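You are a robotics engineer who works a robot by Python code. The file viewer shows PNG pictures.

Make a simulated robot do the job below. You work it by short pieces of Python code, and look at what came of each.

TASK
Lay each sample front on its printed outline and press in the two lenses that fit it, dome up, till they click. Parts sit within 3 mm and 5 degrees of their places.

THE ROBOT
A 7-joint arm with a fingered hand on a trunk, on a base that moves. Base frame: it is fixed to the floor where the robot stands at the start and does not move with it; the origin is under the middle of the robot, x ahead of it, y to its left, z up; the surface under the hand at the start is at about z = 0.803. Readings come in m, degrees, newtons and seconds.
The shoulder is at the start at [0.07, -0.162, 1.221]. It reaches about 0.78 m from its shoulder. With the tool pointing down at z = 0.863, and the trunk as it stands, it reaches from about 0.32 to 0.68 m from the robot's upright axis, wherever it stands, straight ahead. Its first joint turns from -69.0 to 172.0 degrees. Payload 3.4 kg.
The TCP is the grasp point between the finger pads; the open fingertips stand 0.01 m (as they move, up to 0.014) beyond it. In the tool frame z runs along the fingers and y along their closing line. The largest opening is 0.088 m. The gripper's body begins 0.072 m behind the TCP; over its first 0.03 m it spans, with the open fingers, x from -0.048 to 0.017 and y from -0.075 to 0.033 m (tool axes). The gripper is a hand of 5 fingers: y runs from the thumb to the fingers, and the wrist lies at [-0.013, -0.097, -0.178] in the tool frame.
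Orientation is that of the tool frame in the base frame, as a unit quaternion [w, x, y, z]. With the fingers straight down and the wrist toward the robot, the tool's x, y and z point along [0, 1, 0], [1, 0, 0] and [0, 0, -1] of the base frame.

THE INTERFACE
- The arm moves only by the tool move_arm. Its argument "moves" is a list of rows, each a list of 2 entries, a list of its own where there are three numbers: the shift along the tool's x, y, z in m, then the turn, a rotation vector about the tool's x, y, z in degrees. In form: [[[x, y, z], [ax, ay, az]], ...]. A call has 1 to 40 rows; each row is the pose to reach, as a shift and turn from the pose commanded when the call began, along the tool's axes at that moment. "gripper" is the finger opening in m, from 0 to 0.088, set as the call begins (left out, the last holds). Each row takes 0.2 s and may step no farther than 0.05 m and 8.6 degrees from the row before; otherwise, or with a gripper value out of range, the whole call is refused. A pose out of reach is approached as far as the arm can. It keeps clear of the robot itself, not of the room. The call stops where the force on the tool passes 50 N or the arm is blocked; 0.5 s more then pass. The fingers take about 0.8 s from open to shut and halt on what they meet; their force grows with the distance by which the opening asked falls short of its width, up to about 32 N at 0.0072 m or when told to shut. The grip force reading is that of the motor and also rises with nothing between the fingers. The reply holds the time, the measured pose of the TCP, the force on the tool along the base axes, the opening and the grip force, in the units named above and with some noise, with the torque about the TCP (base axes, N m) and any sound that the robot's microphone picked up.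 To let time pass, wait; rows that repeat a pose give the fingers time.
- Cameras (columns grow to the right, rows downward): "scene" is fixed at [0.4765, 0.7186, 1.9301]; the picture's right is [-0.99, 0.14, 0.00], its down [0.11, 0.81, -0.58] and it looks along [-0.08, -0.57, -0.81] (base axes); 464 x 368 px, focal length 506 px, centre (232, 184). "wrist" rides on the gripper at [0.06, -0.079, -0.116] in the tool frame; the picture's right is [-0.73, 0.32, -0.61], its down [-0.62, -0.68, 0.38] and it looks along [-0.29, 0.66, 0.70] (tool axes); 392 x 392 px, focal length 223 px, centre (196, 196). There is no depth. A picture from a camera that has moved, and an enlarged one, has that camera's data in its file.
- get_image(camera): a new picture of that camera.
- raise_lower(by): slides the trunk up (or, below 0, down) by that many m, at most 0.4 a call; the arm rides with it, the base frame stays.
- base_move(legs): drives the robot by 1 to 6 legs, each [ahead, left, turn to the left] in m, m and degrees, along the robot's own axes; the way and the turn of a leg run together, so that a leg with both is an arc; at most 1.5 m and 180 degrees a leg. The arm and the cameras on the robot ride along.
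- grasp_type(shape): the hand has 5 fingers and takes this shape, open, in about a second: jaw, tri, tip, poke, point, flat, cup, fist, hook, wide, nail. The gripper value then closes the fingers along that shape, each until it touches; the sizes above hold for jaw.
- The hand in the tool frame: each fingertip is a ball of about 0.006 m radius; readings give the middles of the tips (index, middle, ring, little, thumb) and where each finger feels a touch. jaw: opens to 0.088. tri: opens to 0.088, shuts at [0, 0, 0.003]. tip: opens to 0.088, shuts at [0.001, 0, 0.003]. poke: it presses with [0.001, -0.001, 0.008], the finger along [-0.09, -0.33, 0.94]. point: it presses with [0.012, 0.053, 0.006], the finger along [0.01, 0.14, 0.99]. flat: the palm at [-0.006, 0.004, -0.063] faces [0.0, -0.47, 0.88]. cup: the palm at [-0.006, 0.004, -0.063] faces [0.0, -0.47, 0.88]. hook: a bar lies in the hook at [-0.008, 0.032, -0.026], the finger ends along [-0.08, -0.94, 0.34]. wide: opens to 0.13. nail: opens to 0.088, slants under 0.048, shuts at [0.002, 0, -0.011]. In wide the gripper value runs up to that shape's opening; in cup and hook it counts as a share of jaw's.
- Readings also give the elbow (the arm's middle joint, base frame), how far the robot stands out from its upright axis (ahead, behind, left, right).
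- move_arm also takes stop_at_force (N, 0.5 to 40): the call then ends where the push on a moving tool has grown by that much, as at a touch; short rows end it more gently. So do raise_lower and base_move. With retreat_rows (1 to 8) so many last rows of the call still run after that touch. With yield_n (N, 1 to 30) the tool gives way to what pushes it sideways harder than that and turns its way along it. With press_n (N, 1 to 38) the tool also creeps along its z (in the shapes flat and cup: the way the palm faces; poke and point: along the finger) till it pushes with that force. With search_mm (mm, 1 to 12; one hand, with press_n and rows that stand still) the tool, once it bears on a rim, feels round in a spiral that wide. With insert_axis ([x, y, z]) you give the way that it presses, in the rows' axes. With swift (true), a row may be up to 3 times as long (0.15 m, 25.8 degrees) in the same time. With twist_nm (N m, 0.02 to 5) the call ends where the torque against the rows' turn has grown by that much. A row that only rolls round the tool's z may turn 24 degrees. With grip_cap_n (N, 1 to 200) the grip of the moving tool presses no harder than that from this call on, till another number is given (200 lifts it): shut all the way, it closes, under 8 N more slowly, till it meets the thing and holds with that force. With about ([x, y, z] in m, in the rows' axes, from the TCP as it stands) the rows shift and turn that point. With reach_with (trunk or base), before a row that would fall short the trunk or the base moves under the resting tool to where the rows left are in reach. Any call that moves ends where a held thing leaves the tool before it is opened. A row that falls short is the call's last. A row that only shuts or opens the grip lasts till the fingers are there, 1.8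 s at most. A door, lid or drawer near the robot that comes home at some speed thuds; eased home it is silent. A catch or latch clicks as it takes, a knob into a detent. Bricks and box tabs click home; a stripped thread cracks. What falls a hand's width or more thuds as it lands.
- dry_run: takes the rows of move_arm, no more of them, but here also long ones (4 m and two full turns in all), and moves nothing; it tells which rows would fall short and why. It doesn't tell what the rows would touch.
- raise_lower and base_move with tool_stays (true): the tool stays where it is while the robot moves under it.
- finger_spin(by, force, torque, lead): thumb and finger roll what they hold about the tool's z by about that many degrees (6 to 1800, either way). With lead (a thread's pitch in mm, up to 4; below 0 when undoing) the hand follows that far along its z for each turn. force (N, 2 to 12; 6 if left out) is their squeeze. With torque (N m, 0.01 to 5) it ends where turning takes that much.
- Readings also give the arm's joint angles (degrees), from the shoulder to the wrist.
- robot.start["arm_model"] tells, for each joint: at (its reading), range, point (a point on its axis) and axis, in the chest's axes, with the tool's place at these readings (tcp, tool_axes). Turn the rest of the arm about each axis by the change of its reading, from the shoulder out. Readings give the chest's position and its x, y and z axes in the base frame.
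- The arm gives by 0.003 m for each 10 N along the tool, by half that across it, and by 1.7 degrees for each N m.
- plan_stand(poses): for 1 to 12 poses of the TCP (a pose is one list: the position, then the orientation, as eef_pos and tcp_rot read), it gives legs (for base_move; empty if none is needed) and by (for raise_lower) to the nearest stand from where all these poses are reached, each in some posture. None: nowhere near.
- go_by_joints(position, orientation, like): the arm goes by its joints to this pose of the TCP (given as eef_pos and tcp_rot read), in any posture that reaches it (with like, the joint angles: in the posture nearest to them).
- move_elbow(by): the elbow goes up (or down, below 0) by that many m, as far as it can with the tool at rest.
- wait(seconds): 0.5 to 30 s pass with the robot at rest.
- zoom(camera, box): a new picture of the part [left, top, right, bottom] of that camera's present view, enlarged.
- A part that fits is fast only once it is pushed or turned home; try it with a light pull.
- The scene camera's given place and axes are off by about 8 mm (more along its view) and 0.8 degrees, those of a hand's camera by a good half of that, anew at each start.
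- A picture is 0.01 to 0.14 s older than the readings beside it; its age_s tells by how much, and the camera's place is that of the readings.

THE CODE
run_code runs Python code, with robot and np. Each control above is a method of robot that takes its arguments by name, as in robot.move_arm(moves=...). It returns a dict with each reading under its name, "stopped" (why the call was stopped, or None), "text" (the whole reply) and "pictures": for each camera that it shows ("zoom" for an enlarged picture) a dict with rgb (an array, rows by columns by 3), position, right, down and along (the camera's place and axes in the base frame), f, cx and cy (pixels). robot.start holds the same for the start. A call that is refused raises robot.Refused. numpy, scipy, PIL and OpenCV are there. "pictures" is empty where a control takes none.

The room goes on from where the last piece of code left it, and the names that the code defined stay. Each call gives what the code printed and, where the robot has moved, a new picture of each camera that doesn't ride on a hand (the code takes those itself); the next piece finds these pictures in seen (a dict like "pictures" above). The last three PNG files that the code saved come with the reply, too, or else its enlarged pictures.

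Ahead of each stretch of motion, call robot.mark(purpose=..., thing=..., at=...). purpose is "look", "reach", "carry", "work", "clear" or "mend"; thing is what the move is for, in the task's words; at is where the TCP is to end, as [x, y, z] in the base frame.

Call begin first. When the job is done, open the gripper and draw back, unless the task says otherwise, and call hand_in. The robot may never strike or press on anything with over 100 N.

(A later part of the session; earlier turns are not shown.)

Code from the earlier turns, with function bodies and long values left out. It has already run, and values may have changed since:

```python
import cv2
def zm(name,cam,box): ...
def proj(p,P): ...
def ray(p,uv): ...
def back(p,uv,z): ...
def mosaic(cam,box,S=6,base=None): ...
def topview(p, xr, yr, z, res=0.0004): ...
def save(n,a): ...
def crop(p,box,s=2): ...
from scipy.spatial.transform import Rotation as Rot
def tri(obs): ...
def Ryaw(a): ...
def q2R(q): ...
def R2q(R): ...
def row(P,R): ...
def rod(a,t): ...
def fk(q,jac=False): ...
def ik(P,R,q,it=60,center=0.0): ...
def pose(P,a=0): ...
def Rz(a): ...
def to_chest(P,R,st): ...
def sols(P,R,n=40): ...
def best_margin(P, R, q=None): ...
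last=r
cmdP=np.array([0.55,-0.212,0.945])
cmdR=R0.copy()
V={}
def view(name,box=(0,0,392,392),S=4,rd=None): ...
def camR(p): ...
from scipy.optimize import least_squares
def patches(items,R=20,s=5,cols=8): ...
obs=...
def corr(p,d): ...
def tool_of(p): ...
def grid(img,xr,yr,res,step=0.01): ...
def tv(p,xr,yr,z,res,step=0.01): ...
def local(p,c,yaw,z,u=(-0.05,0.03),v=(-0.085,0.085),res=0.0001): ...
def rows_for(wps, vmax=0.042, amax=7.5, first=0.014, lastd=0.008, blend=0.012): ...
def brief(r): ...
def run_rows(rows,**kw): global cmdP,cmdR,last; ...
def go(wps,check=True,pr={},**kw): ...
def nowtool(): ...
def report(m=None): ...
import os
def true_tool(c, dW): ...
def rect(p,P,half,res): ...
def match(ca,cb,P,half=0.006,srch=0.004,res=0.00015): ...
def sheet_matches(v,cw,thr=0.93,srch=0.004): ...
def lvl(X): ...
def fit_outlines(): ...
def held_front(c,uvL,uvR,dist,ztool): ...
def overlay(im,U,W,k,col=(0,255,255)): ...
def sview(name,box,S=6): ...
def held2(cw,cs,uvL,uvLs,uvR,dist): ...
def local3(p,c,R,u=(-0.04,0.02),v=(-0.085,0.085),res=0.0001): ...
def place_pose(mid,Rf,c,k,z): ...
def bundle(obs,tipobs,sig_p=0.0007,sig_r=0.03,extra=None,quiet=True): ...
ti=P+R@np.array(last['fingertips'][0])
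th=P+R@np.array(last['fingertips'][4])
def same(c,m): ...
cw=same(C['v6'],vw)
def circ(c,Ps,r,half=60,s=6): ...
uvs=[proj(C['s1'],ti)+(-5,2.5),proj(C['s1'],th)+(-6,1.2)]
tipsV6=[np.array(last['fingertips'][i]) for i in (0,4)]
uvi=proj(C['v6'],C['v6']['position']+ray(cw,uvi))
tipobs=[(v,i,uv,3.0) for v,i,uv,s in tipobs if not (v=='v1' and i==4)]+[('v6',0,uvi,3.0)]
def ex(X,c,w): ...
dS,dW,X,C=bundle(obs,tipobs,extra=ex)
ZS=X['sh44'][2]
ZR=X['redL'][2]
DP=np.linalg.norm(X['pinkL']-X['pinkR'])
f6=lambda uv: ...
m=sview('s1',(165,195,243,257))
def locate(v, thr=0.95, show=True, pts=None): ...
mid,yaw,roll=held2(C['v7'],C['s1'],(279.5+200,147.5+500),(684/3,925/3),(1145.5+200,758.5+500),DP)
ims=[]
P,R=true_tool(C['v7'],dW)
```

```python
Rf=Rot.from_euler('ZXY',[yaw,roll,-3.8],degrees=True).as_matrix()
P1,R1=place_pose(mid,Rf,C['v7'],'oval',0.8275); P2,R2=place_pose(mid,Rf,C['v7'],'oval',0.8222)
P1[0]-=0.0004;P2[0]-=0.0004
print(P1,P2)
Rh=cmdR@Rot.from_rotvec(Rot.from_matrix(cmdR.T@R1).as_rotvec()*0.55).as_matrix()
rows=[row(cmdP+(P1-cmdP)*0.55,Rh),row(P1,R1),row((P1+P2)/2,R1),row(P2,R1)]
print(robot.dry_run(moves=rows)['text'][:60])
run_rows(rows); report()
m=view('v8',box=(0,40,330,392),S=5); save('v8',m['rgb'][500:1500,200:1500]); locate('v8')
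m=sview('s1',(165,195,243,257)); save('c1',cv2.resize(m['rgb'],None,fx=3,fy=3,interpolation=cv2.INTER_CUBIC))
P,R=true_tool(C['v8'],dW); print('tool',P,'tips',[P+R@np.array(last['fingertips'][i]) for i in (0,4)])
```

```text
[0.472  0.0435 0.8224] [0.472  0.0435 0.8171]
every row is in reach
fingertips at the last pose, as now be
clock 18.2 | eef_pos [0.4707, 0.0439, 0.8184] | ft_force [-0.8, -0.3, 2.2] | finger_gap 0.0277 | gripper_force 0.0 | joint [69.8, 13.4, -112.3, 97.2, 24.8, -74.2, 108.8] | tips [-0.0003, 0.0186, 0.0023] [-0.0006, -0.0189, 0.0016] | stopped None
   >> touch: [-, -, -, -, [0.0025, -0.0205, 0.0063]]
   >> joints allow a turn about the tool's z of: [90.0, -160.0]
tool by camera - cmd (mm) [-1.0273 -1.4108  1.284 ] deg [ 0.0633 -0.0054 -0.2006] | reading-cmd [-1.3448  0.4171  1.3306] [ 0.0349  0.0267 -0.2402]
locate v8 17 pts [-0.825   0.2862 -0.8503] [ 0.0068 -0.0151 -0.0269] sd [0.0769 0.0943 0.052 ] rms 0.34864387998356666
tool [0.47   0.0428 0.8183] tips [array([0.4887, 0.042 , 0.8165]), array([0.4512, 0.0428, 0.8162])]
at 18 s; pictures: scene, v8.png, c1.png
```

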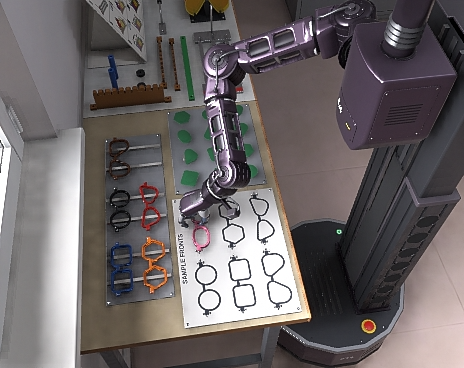

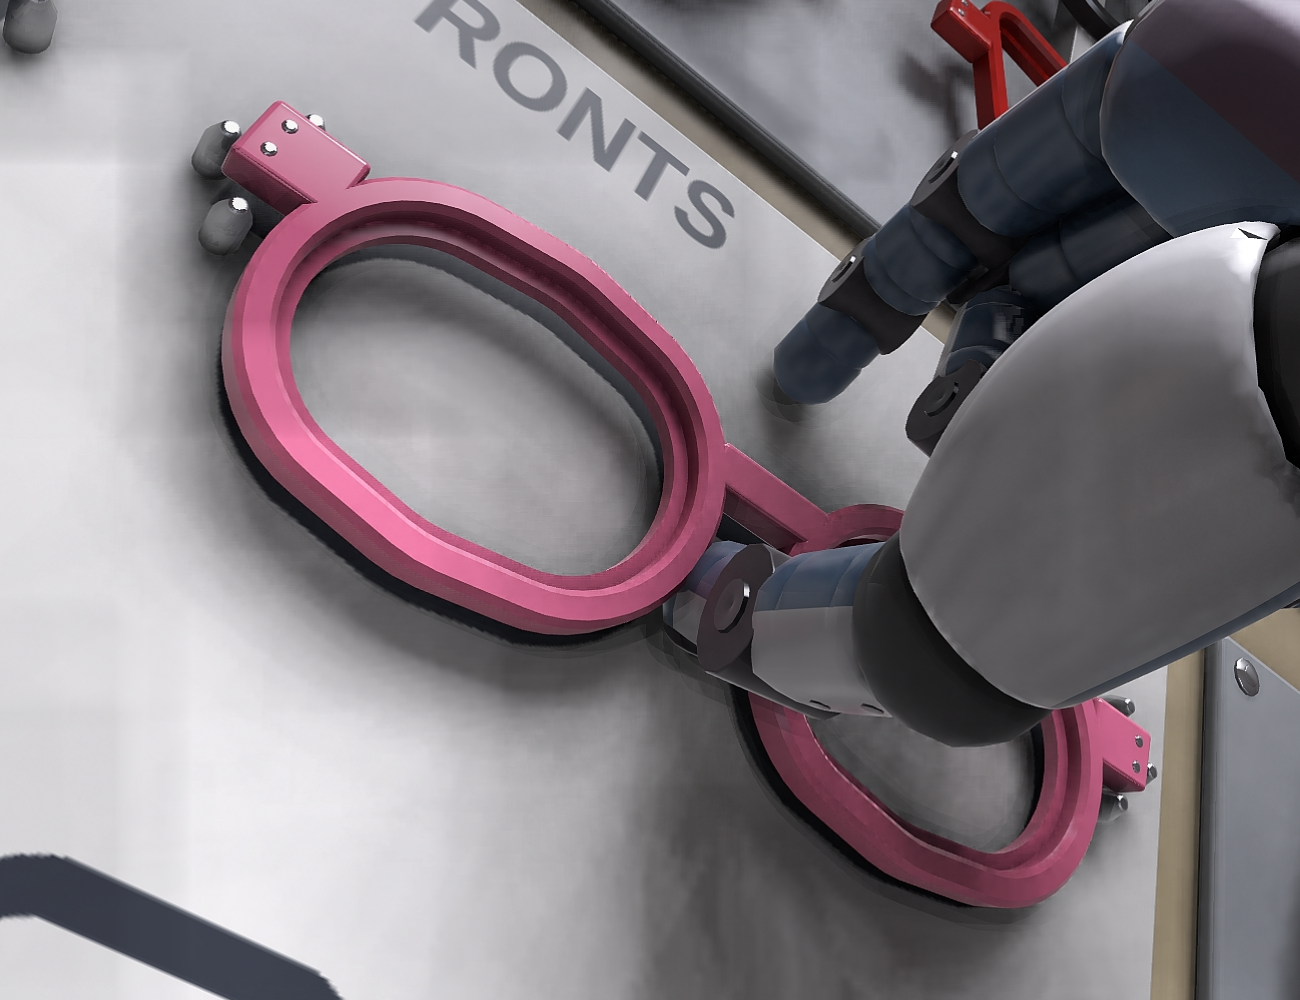

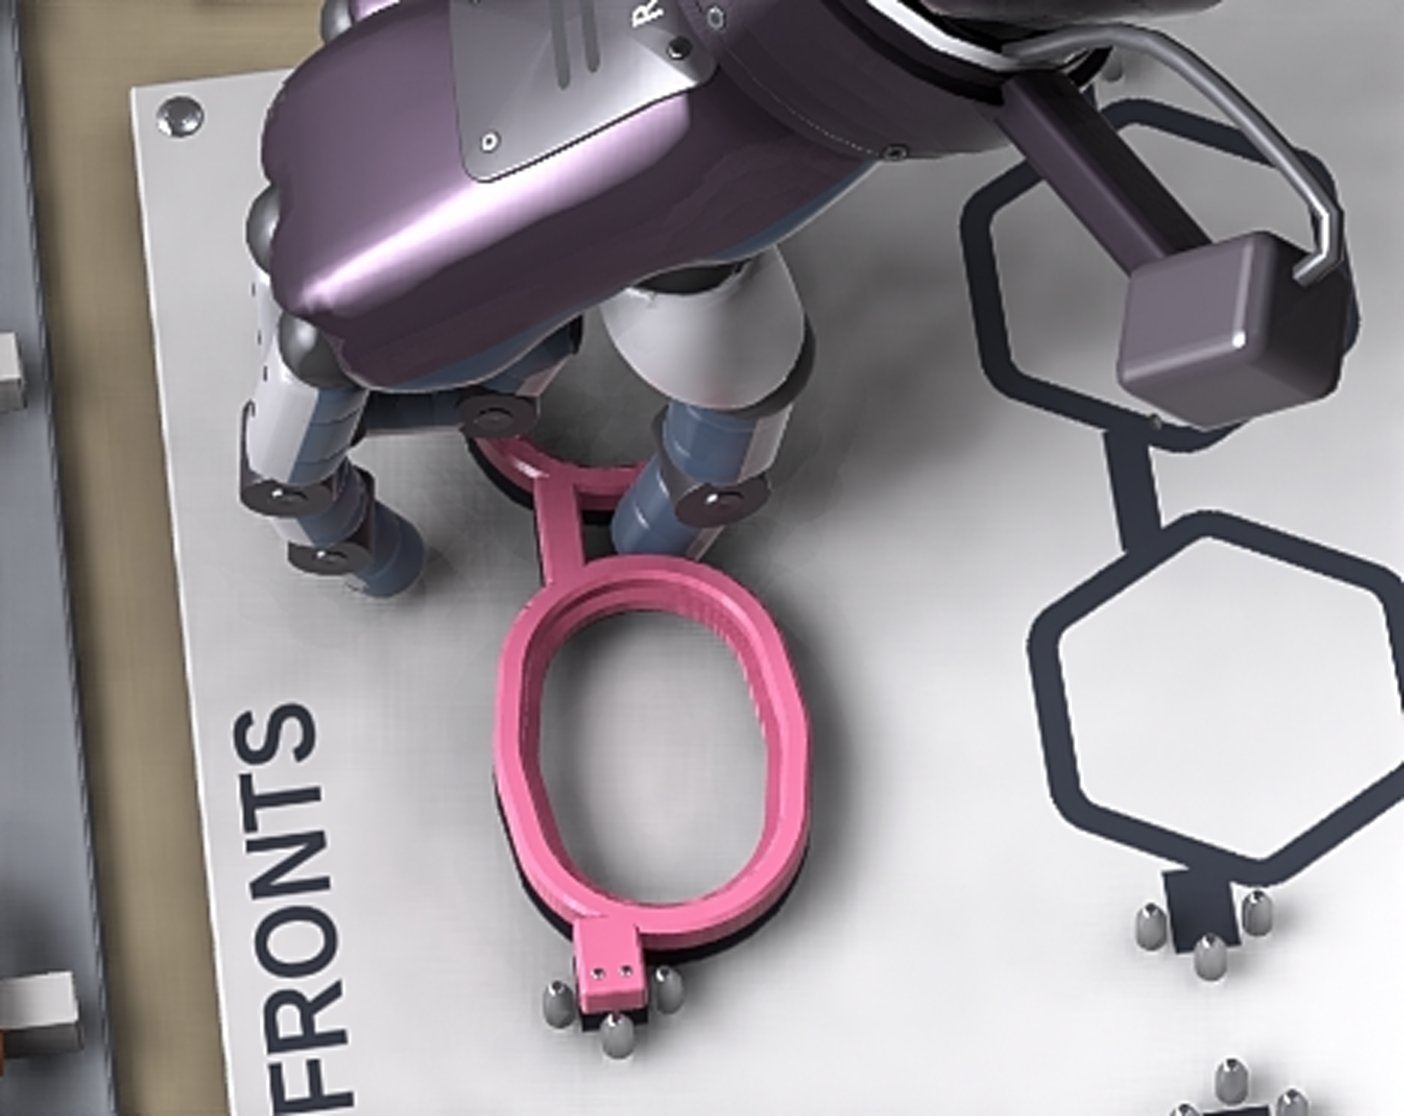

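```python
rows=[row(cmdP+[-0.002*i,0,0.0004],cmdR) for i in range(1,7)]
run_rows(rows); report()
m=view('v8',box=(40,140,300,340),S=5)
m=sview('s1',(165,195,243,257)); save('c1',cv2.resize(m['rgb'],None,fx=3,fy=3,interpolation=cv2.INTER_CUBIC))
```

```text
clock 19.8 | eef_pos [0.4598, 0.0435, 0.8184] | ft_force [0.9, 0.3, 0.6] | finger_gap 0.028 | gripper_force 0.0 | joint [70.0, 13.4, -113.2, 99.7, 24.4, -75.9, 110.7] | tips [-0.0003, 0.0186, 0.0023] [0.0, -0.0211, 0.0029] | stopped None
   >> touch: [-, -, -, -, [0.0007, -0.021, 0.006]]
   >> joints allow a turn about the tool's z of: [100.0, -170.0]
tool by camera - cmd (mm) [ 0.9395 -0.0288  1.373 ] deg [-0.0344  0.0028 -0.2165] | reading-cmd [-0.2448  0.0171  0.9306] [ 0.0349  0.0267 -0.2402]
at 20 s; pictures: scene, v8.png, c1.png
```

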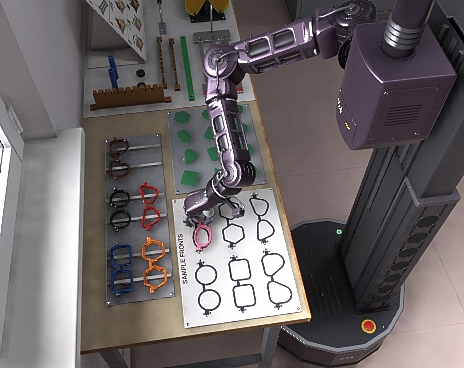

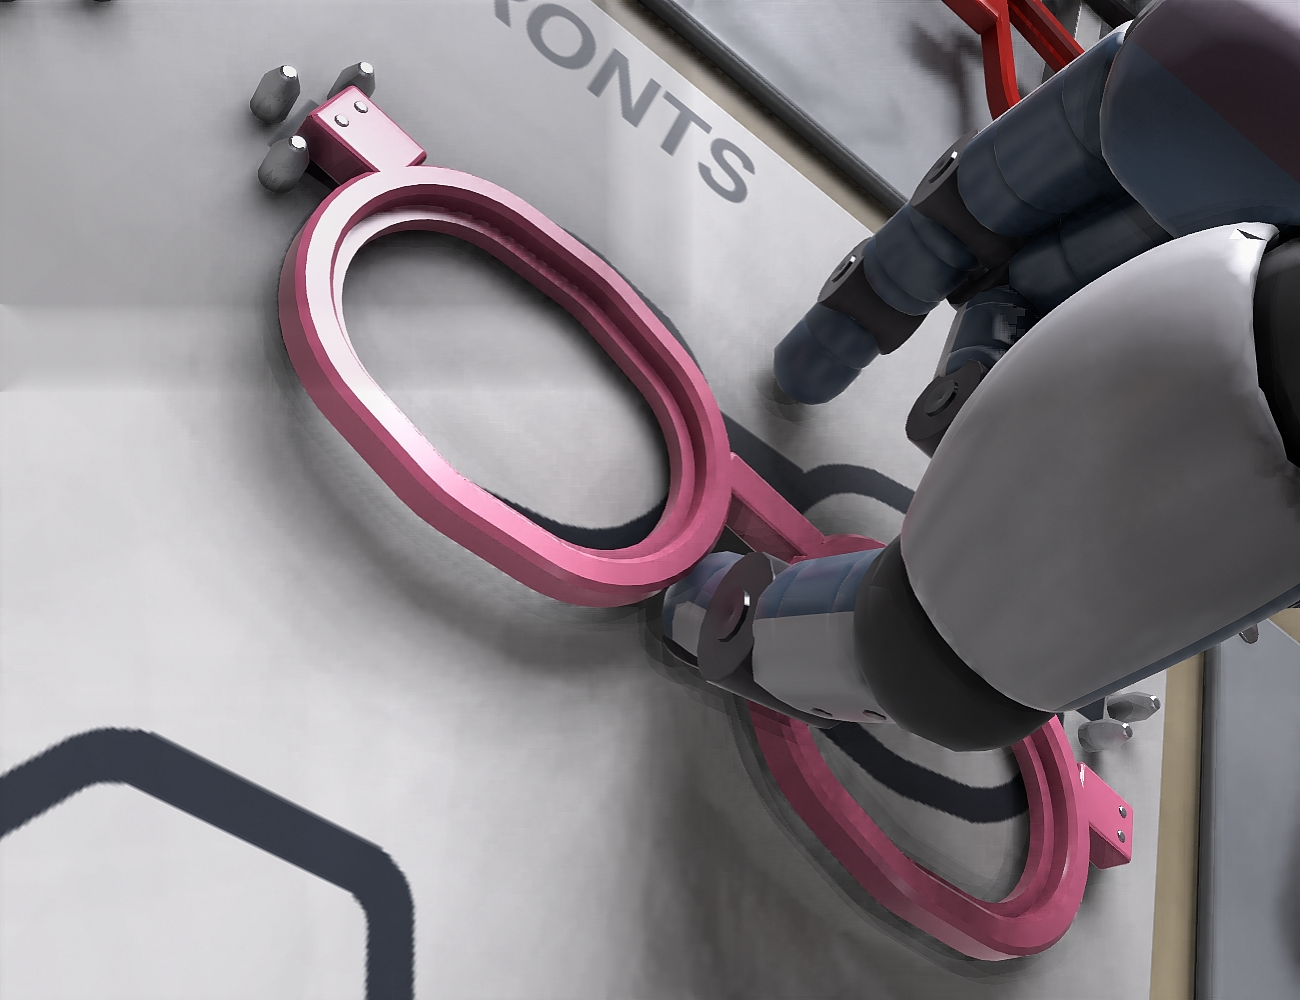

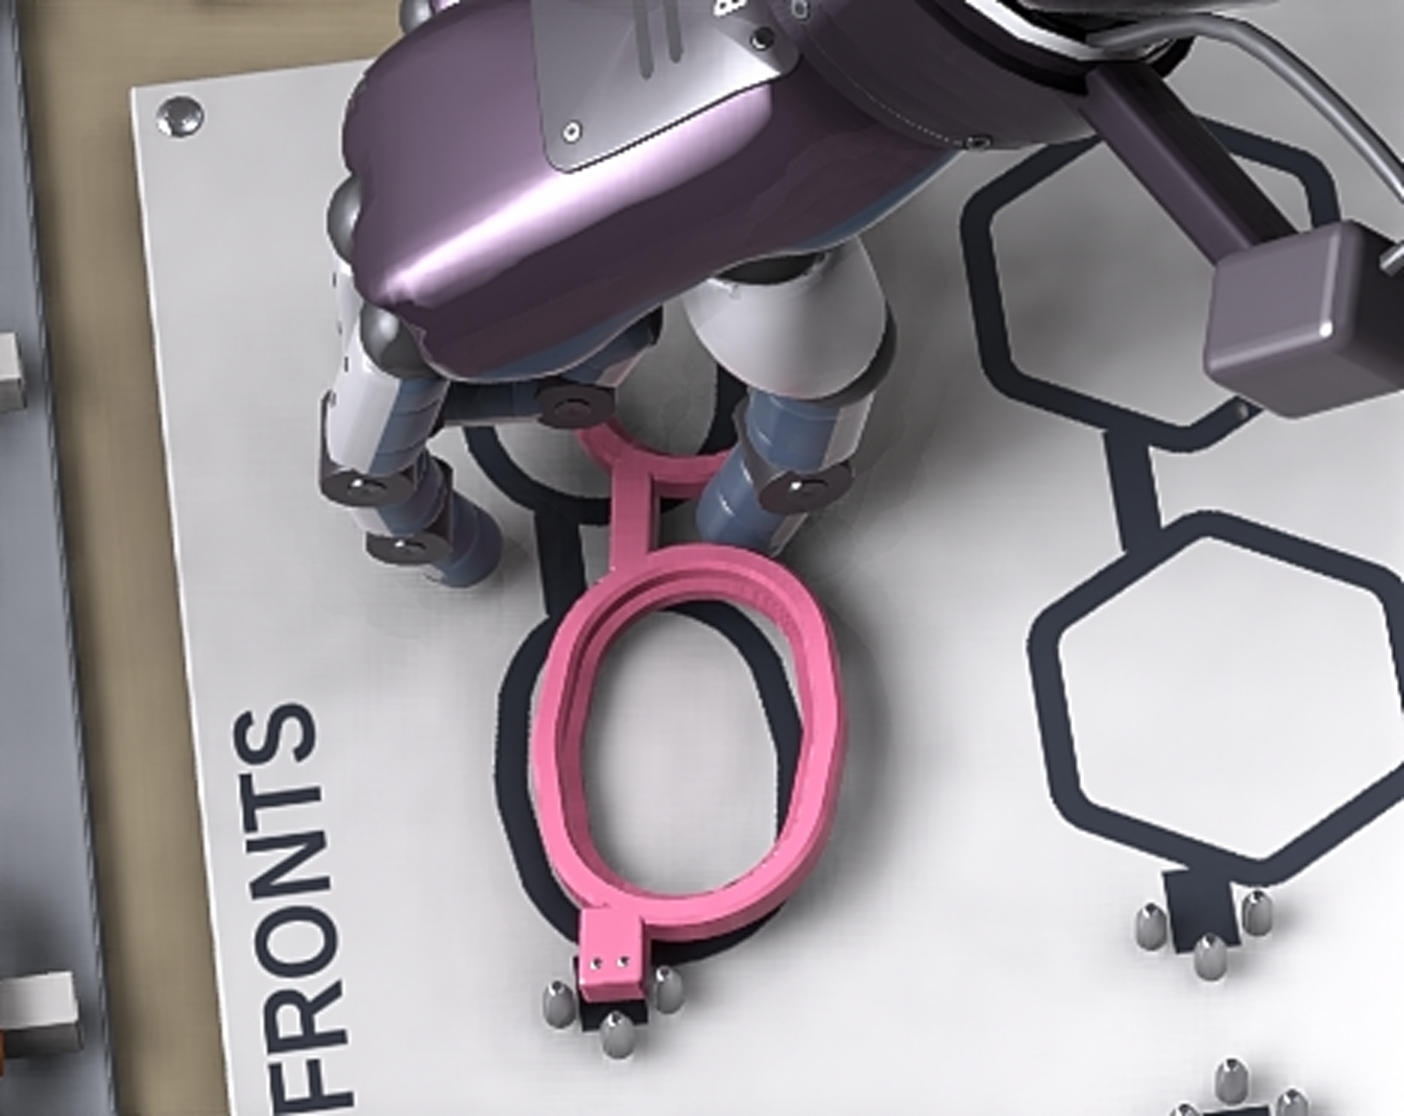

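```python
m=view('v9',box=(0,40,330,392),S=5); os.remove('v9.png'); locate('v9')
mid,yaw,roll=held2(C['v9'],C['s1'],(351+200,114+500),(610/3,962/3),(1122+200,824+500),DP)
ims=[]
for pitch in (5,10):
    Rf=Rot.from_euler('ZXY',[yaw,roll,pitch],degrees=True).as_matrix()
    ims.append(overlay(*local3(C['v9'],mid,Rf),'oval'))
save('c1',np.vstack(ims))
P,R=true_tool(C['v9'],dW); tp=[P+R@np.array(last['fingertips'][i]) for i in (0,4)];print('tool',P,'tips',tp,'thumb in front',Rf.T@(tp[1]-mid))
```

```text
locate v9 20 pts [-0.1419  1.8363 -1.0142] [ 0.026 -0.057 -0.007] sd [0.1092 0.1229 0.0634] rms 1.0181339058143926
miss [0.0447 0.0447] L [0.4636 0.1126 0.8195] R [ 0.4432 -0.0289  0.8182] mid [0.4534 0.0419 0.8188] yaw -8.17 roll 0.50 in tool [-0.0012 -0.0056 -0.0004] tool-cmd [-1.0282 -0.569   1.1493]
tool [0.459  0.0429 0.8186] tips [array([0.4777, 0.0421, 0.8168]), array([0.438 , 0.0436, 0.8151])] thumb in front [-0.0146 -0.0005 -0.0063]
at 20 s; pictures: c1.png
```

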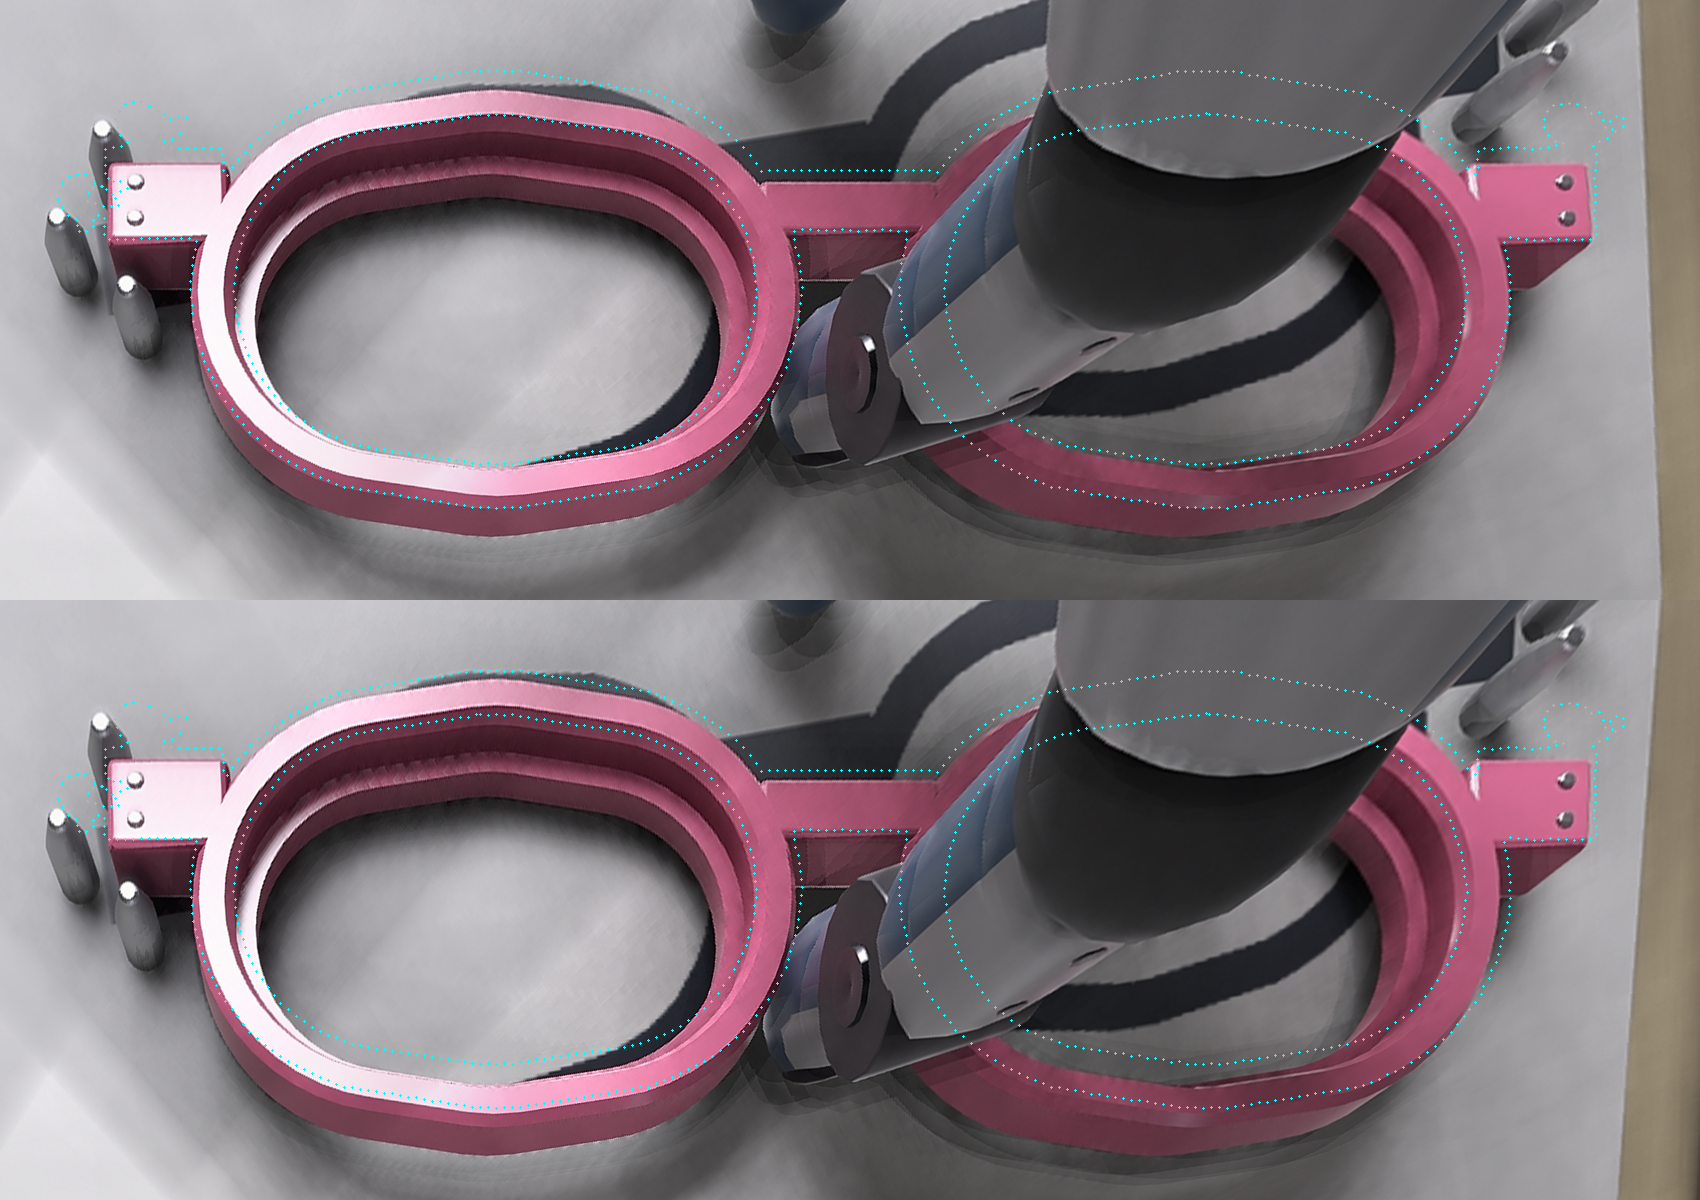

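```python
rows=[row(cmdP+[-0.0015*i,0.0002*i,0.0003],cmdR) for i in range(1,4)]
run_rows(rows); report()
m=view('v8',box=(40,140,300,340),S=4)
m=sview('s1',(165,195,243,257)); save('c1',cv2.resize(m['rgb'],None,fx=2,fy=2,interpolation=cv2.INTER_CUBIC))
```

```text
clock 20.9 | eef_pos [0.4556, 0.0445, 0.8176] | ft_force [0.4, -0.3, 1.6] | finger_gap 0.028 | gripper_force 0.1 | joint [69.7, 13.4, -113.2, 100.4, 24.0, -76.7, 111.1] | tips [-0.0003, 0.0186, 0.0023] [-0.0003, -0.0204, 0.002] | stopped None
   >> touch: [-, -, -, -, [0.0015, -0.0207, 0.0063]]
   >> joints allow a turn about the tool's z of: [100.0, -170.0]
tool by camera - cmd (mm) [-0.3821 -0.6246  0.4829] deg [ 0.0041  0.1102 -0.126 ] | reading-cmd [ 0.0552  0.4171 -0.1694] [ 0.0349  0.0267 -0.2402]
at 21 s; pictures: scene, v8.png, c1.png
```

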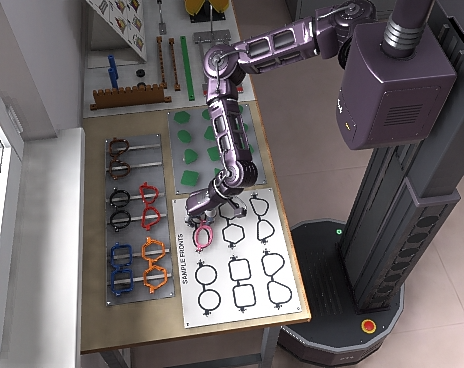

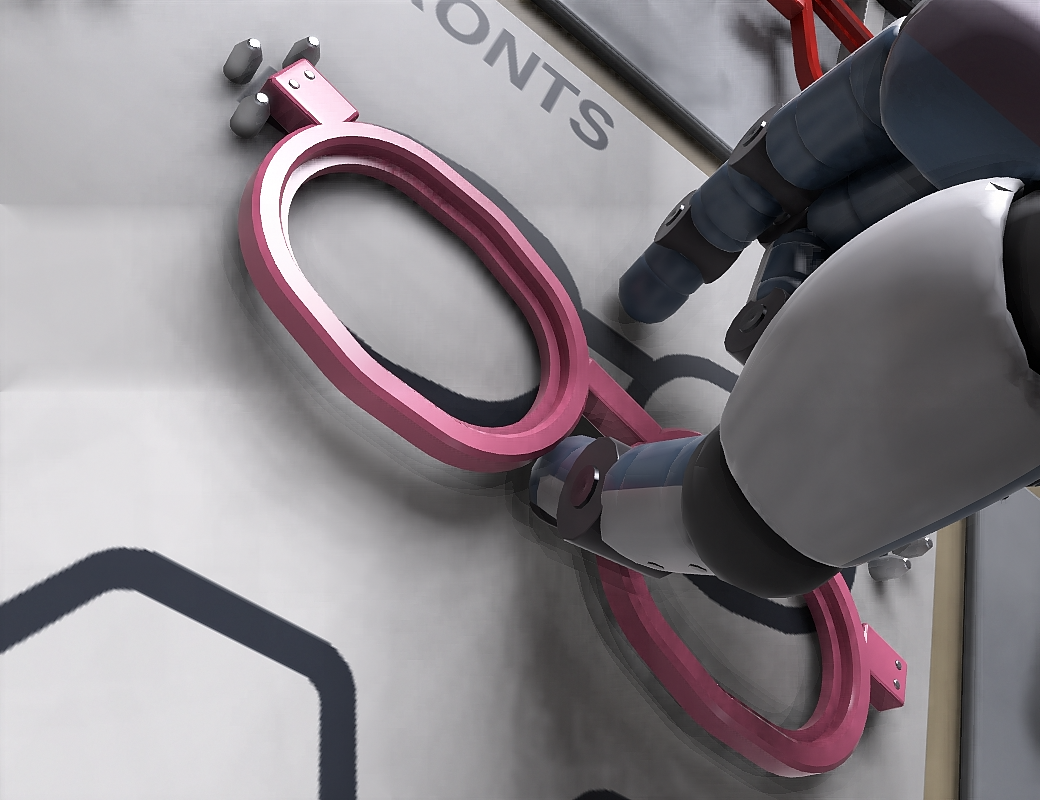

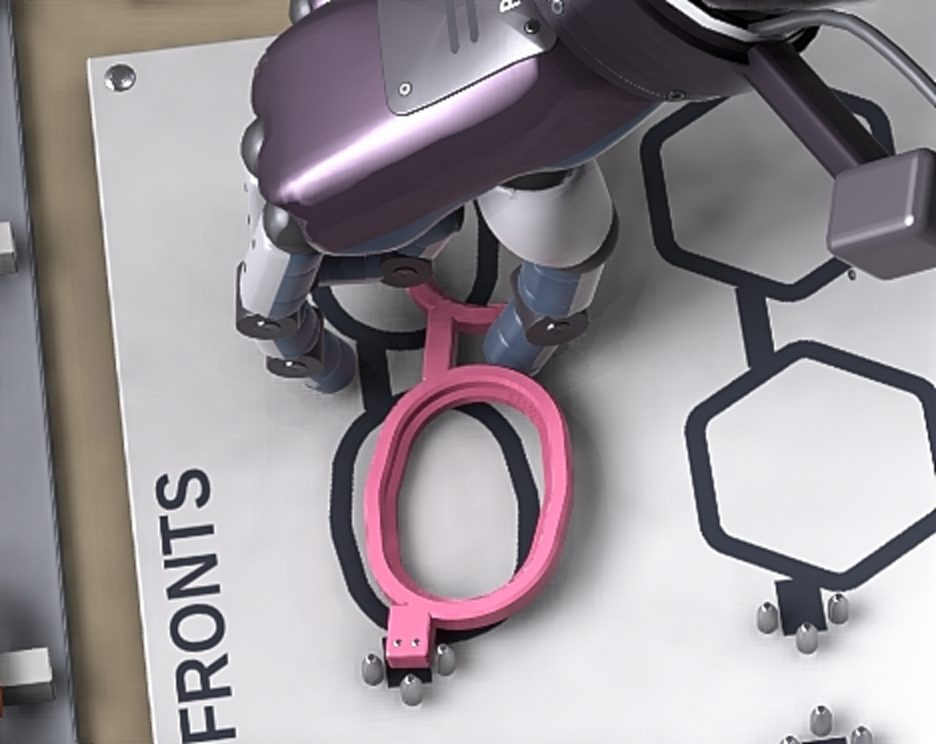

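```python
go([(cmdP+[0.001,-0.0005,0.0105],cmdR)],pr=dict(first=0.003,lastd=0.003)); report()
m=view('v10',box=(0,40,330,392),S=5); save('v10',m['rgb'][500:1600,200:1500]); locate('v10')
m=sview('s1',(165,195,243,257)); save('c1',cv2.resize(m['rgb'],None,fx=3,fy=3,interpolation=cv2.INTER_CUBIC))
```

```text
clock 21.9 | eef_pos [0.4568, 0.0433, 0.8276] | ft_force [0.1, -0.3, -0.8] | finger_gap 0.0272 | gripper_force 0.0 | joint [73.4, 12.5, -116.4, 101.6, 26.3, -75.9, 114.0] | tips [-0.0003, 0.0186, 0.0023] [0.0002, -0.0194, 0.0035] | stopped None
   >> touch: [-, -, -, -, [-0.0012, -0.018, 0.0032]]
   >> joints allow a turn about the tool's z of: [100.0, -170.0]
tool by camera - cmd (mm) [-0.2193 -1.2142 -0.9057] deg [-0.0168 -0.0253 -0.2312] | reading-cmd [ 0.2552 -0.2829 -0.6694] [ 0.0349  0.0267 -0.2402]
locate v10 24 pts [-0.5681  0.224  -1.1783] [ 0.019  -0.0493 -0.0259] sd [0.1015 0.1039 0.0496] rms 0.8642210723633665
at 22 s; pictures: scene, v10.png, c1.png
```

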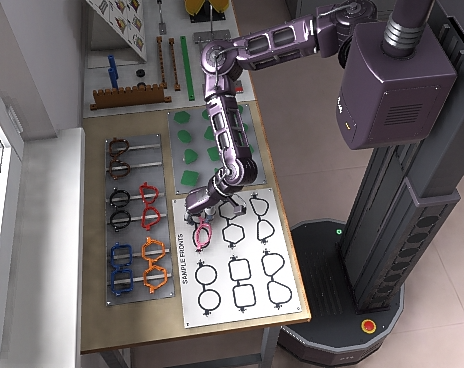

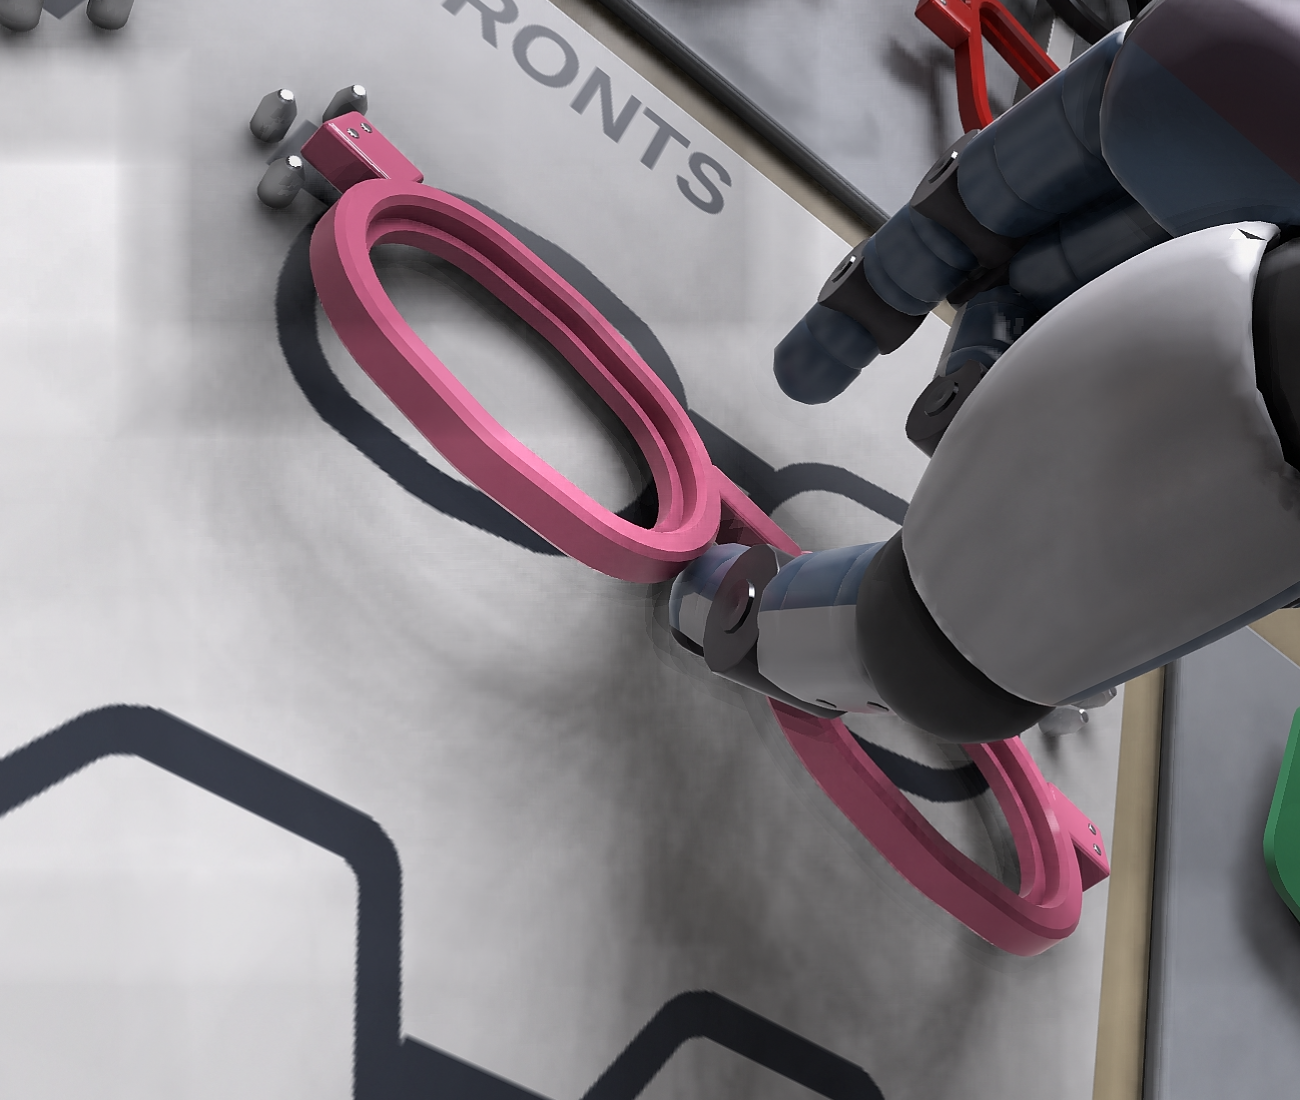

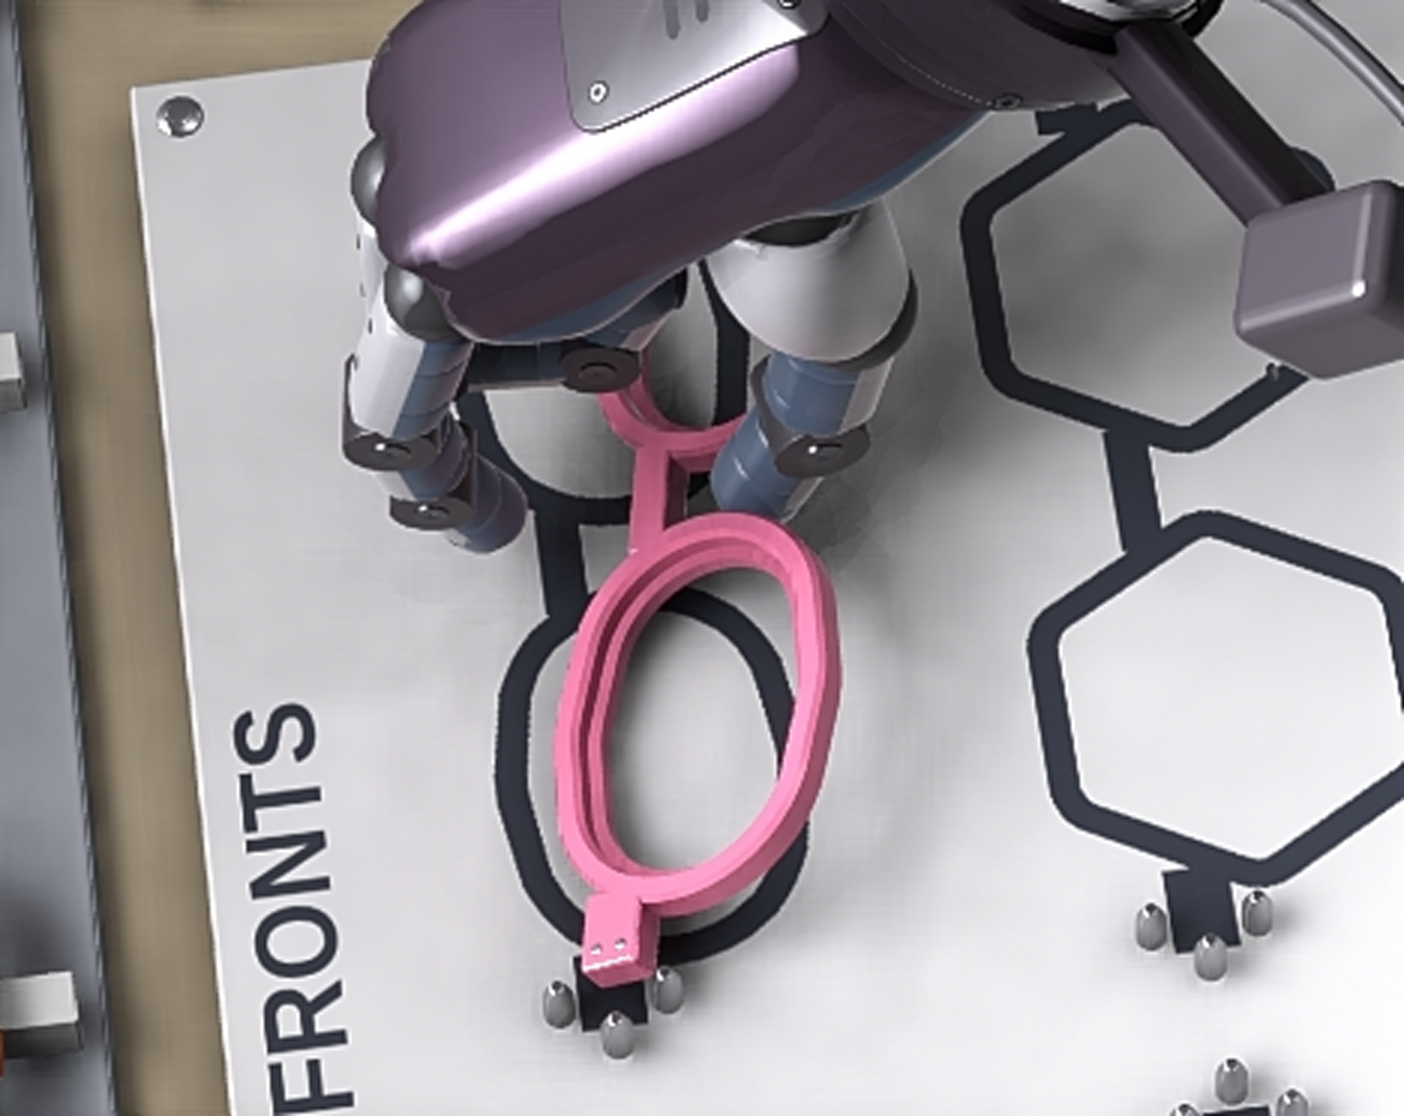

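```python
th=cmdP+cmdR@np.array([0,-0.0195,0.0025])
rows=[]
for s in (0.25,0.5,0.75,1.0):
    Rr=Rz(-12*s); rows.append(row(th+Rr@(cmdP-th)+np.array([0.001,0,0.0085])*s,Rr@cmdR))
print(robot.dry_run(moves=rows)['text'][:200])
run_rows(rows); report()
m=view('v8',box=(40,140,300,340),S=4)
m=sview('s1',(165,195,243,257)); save('c1',cv2.resize(m['rgb'],None,fx=2,fy=2,interpolation=cv2.INTER_CUBIC))
```

```text
every row is in reach
fingertips at the last pose, as now bent (base frame): [[0.476, 0.035, 0.834], [0.45, 0.033, 0.876], [0.445, 0.02, 0.882], [0.441, 0.011, 0.888], [0.438, 0.043, 0.833]]
clock 23.3 | eef_pos [0.4555, 0.0402, 0.8367] | ft_force [0.4, -0.6, -0.6] | finger_gap 0.0274 | gripper_force 0.1 | joint [78.5, 7.5, -120.6, 100.8, 35.3, -81.2, 127.3] | tips [-0.0003, 0.0186, 0.0023] [0.0006, -0.0213, 0.0027] | stopped None
   >> joints allow a turn about the tool's z of: [90.0, -190.0]
tool by camera - cmd (mm) [-1.5042  0.6517  0.3416] deg [-0.1009  0.1135 -0.2249] | reading-cmd [-1.4974  0.6402 -0.0694] [-0.1787  0.1081 -0.2682]
at 24 s; pictures: scene, v8.png, c1.png
```

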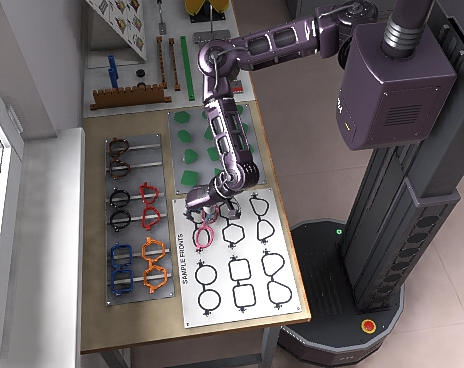

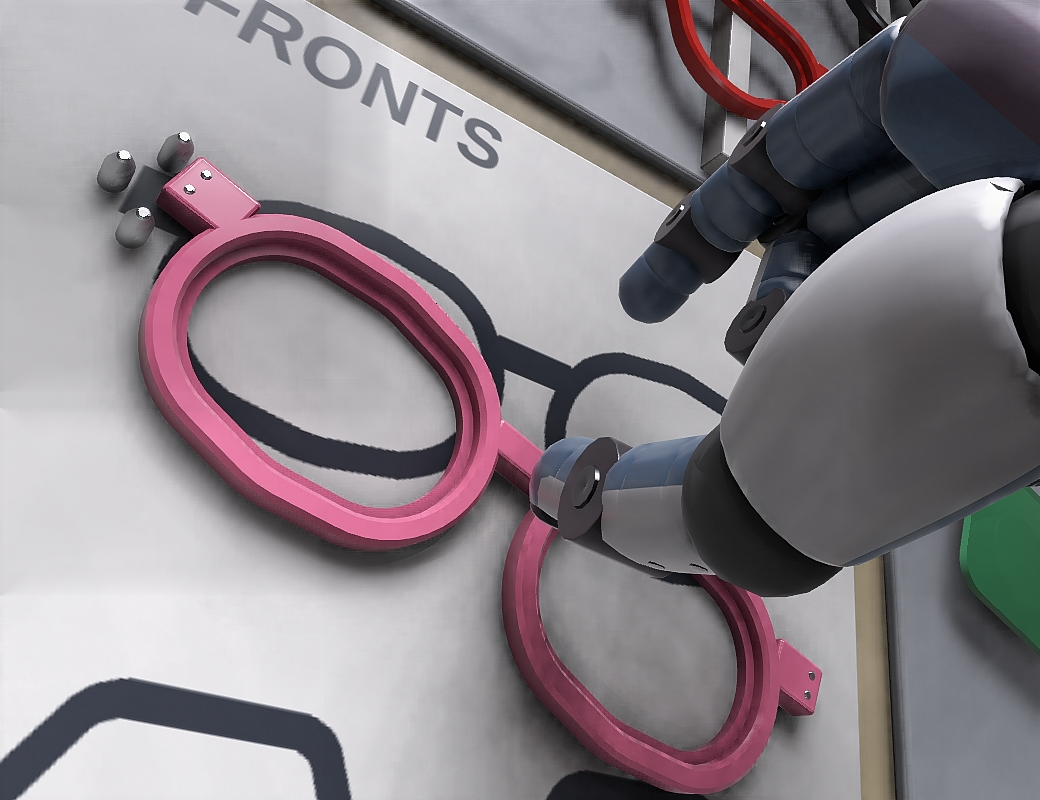

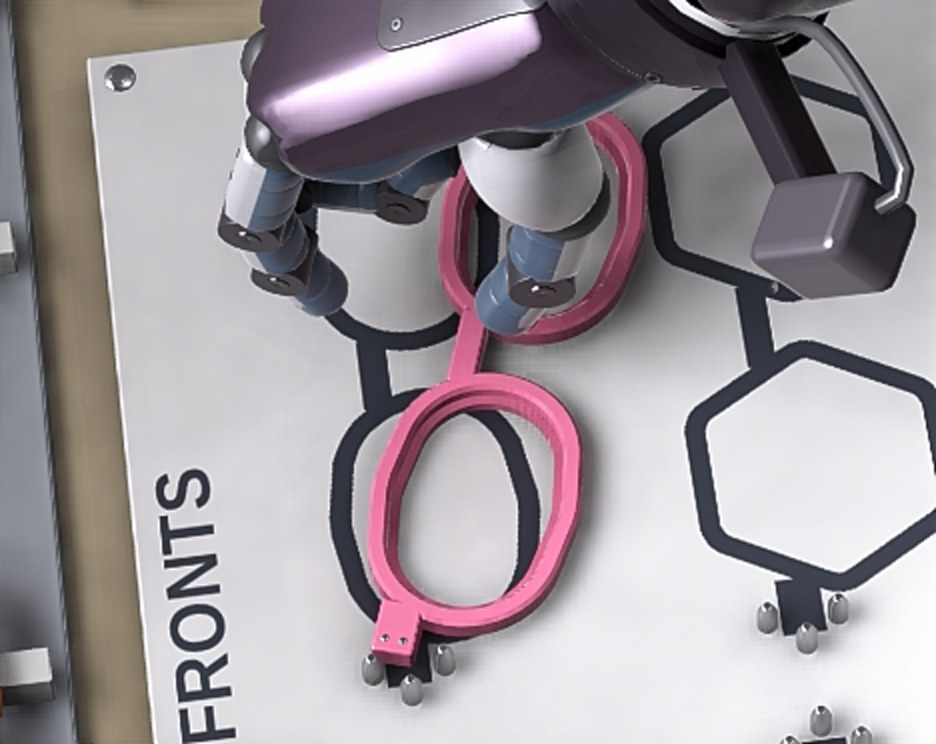

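```python
m=view('v11',box=(0,40,330,392),S=5); os.remove('v11.png'); locate('v11')
f4=lambda uv:(np.array(uv)/4+(40,140-40))*5
mid,yaw,roll=held2(C['v11'],C['s1'],f4((198,182)),(394/2,639/2),f4((810.5,685.5)),DP)
print('thickness',mid[2]-ZS)
Rf=Rz(yaw); save('c1',overlay(*local3(C['v11'],mid,Rf),'oval'))
g=mid+Rf@np.array([-0.0089,-0.0355,0]); g[2]=0.819
gp=np.array([0.4634-0.0089,0.0433-0.0355,0.819])
for dz in (0,0.03,0.05):
    print(dz,robot.dry_run(moves=[row(g-[0,0,dz],Ryaw(yaw)),row(gp-[0,0,dz],Ryaw(0))])['text'].split('\n')[0])
    print(best_margin(*to_chest(g,Ryaw(yaw),(0,0,0,dz))))
```

```text
locate v11 21 pts [0.1989 1.2406 0.4989] [ 0.0162 -0.037  -0.0284] sd [0.1083 0.107  0.0538] rms 0.4517347311995521
miss [0.0353 0.0353] L [0.4661 0.1103 0.8167] R [ 0.4207 -0.0254  0.817 ] mid [0.4434 0.0424 0.8169] yaw -18.48 roll -0.13 in tool [-0.0002 -0.0124  0.0191] tool-cmd [-2.1352 -0.1822 -0.426 ]
thickness 0.006282624211070176
0 every row is in reach
(np.float64(0.44823355647430674), array([  82.027 ,    6.2542, -130.    ,  106.0743,   38.8845,  -80.5518,  140.0628]), array([ 0.3736, -0.1714, -0.0606]))
0.03 every row is in reach
(np.float64(1.4837924163769145), array([  76.7154,    6.197 , -130.    ,  101.0515,   35.0738,  -79.5162,  138.7882]), array([ 0.3667, -0.1711, -0.0885]))
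0.05 every row is in reach
(np.float64(2.6031785383103596), array([  73.3279,    5.9862, -130.    ,   97.3511,   32.7583,  -78.3968,  137.9769]), array([ 0.3609, -0.17  , -0.1059]))
at 24 s; pictures: scene, c1.png
```

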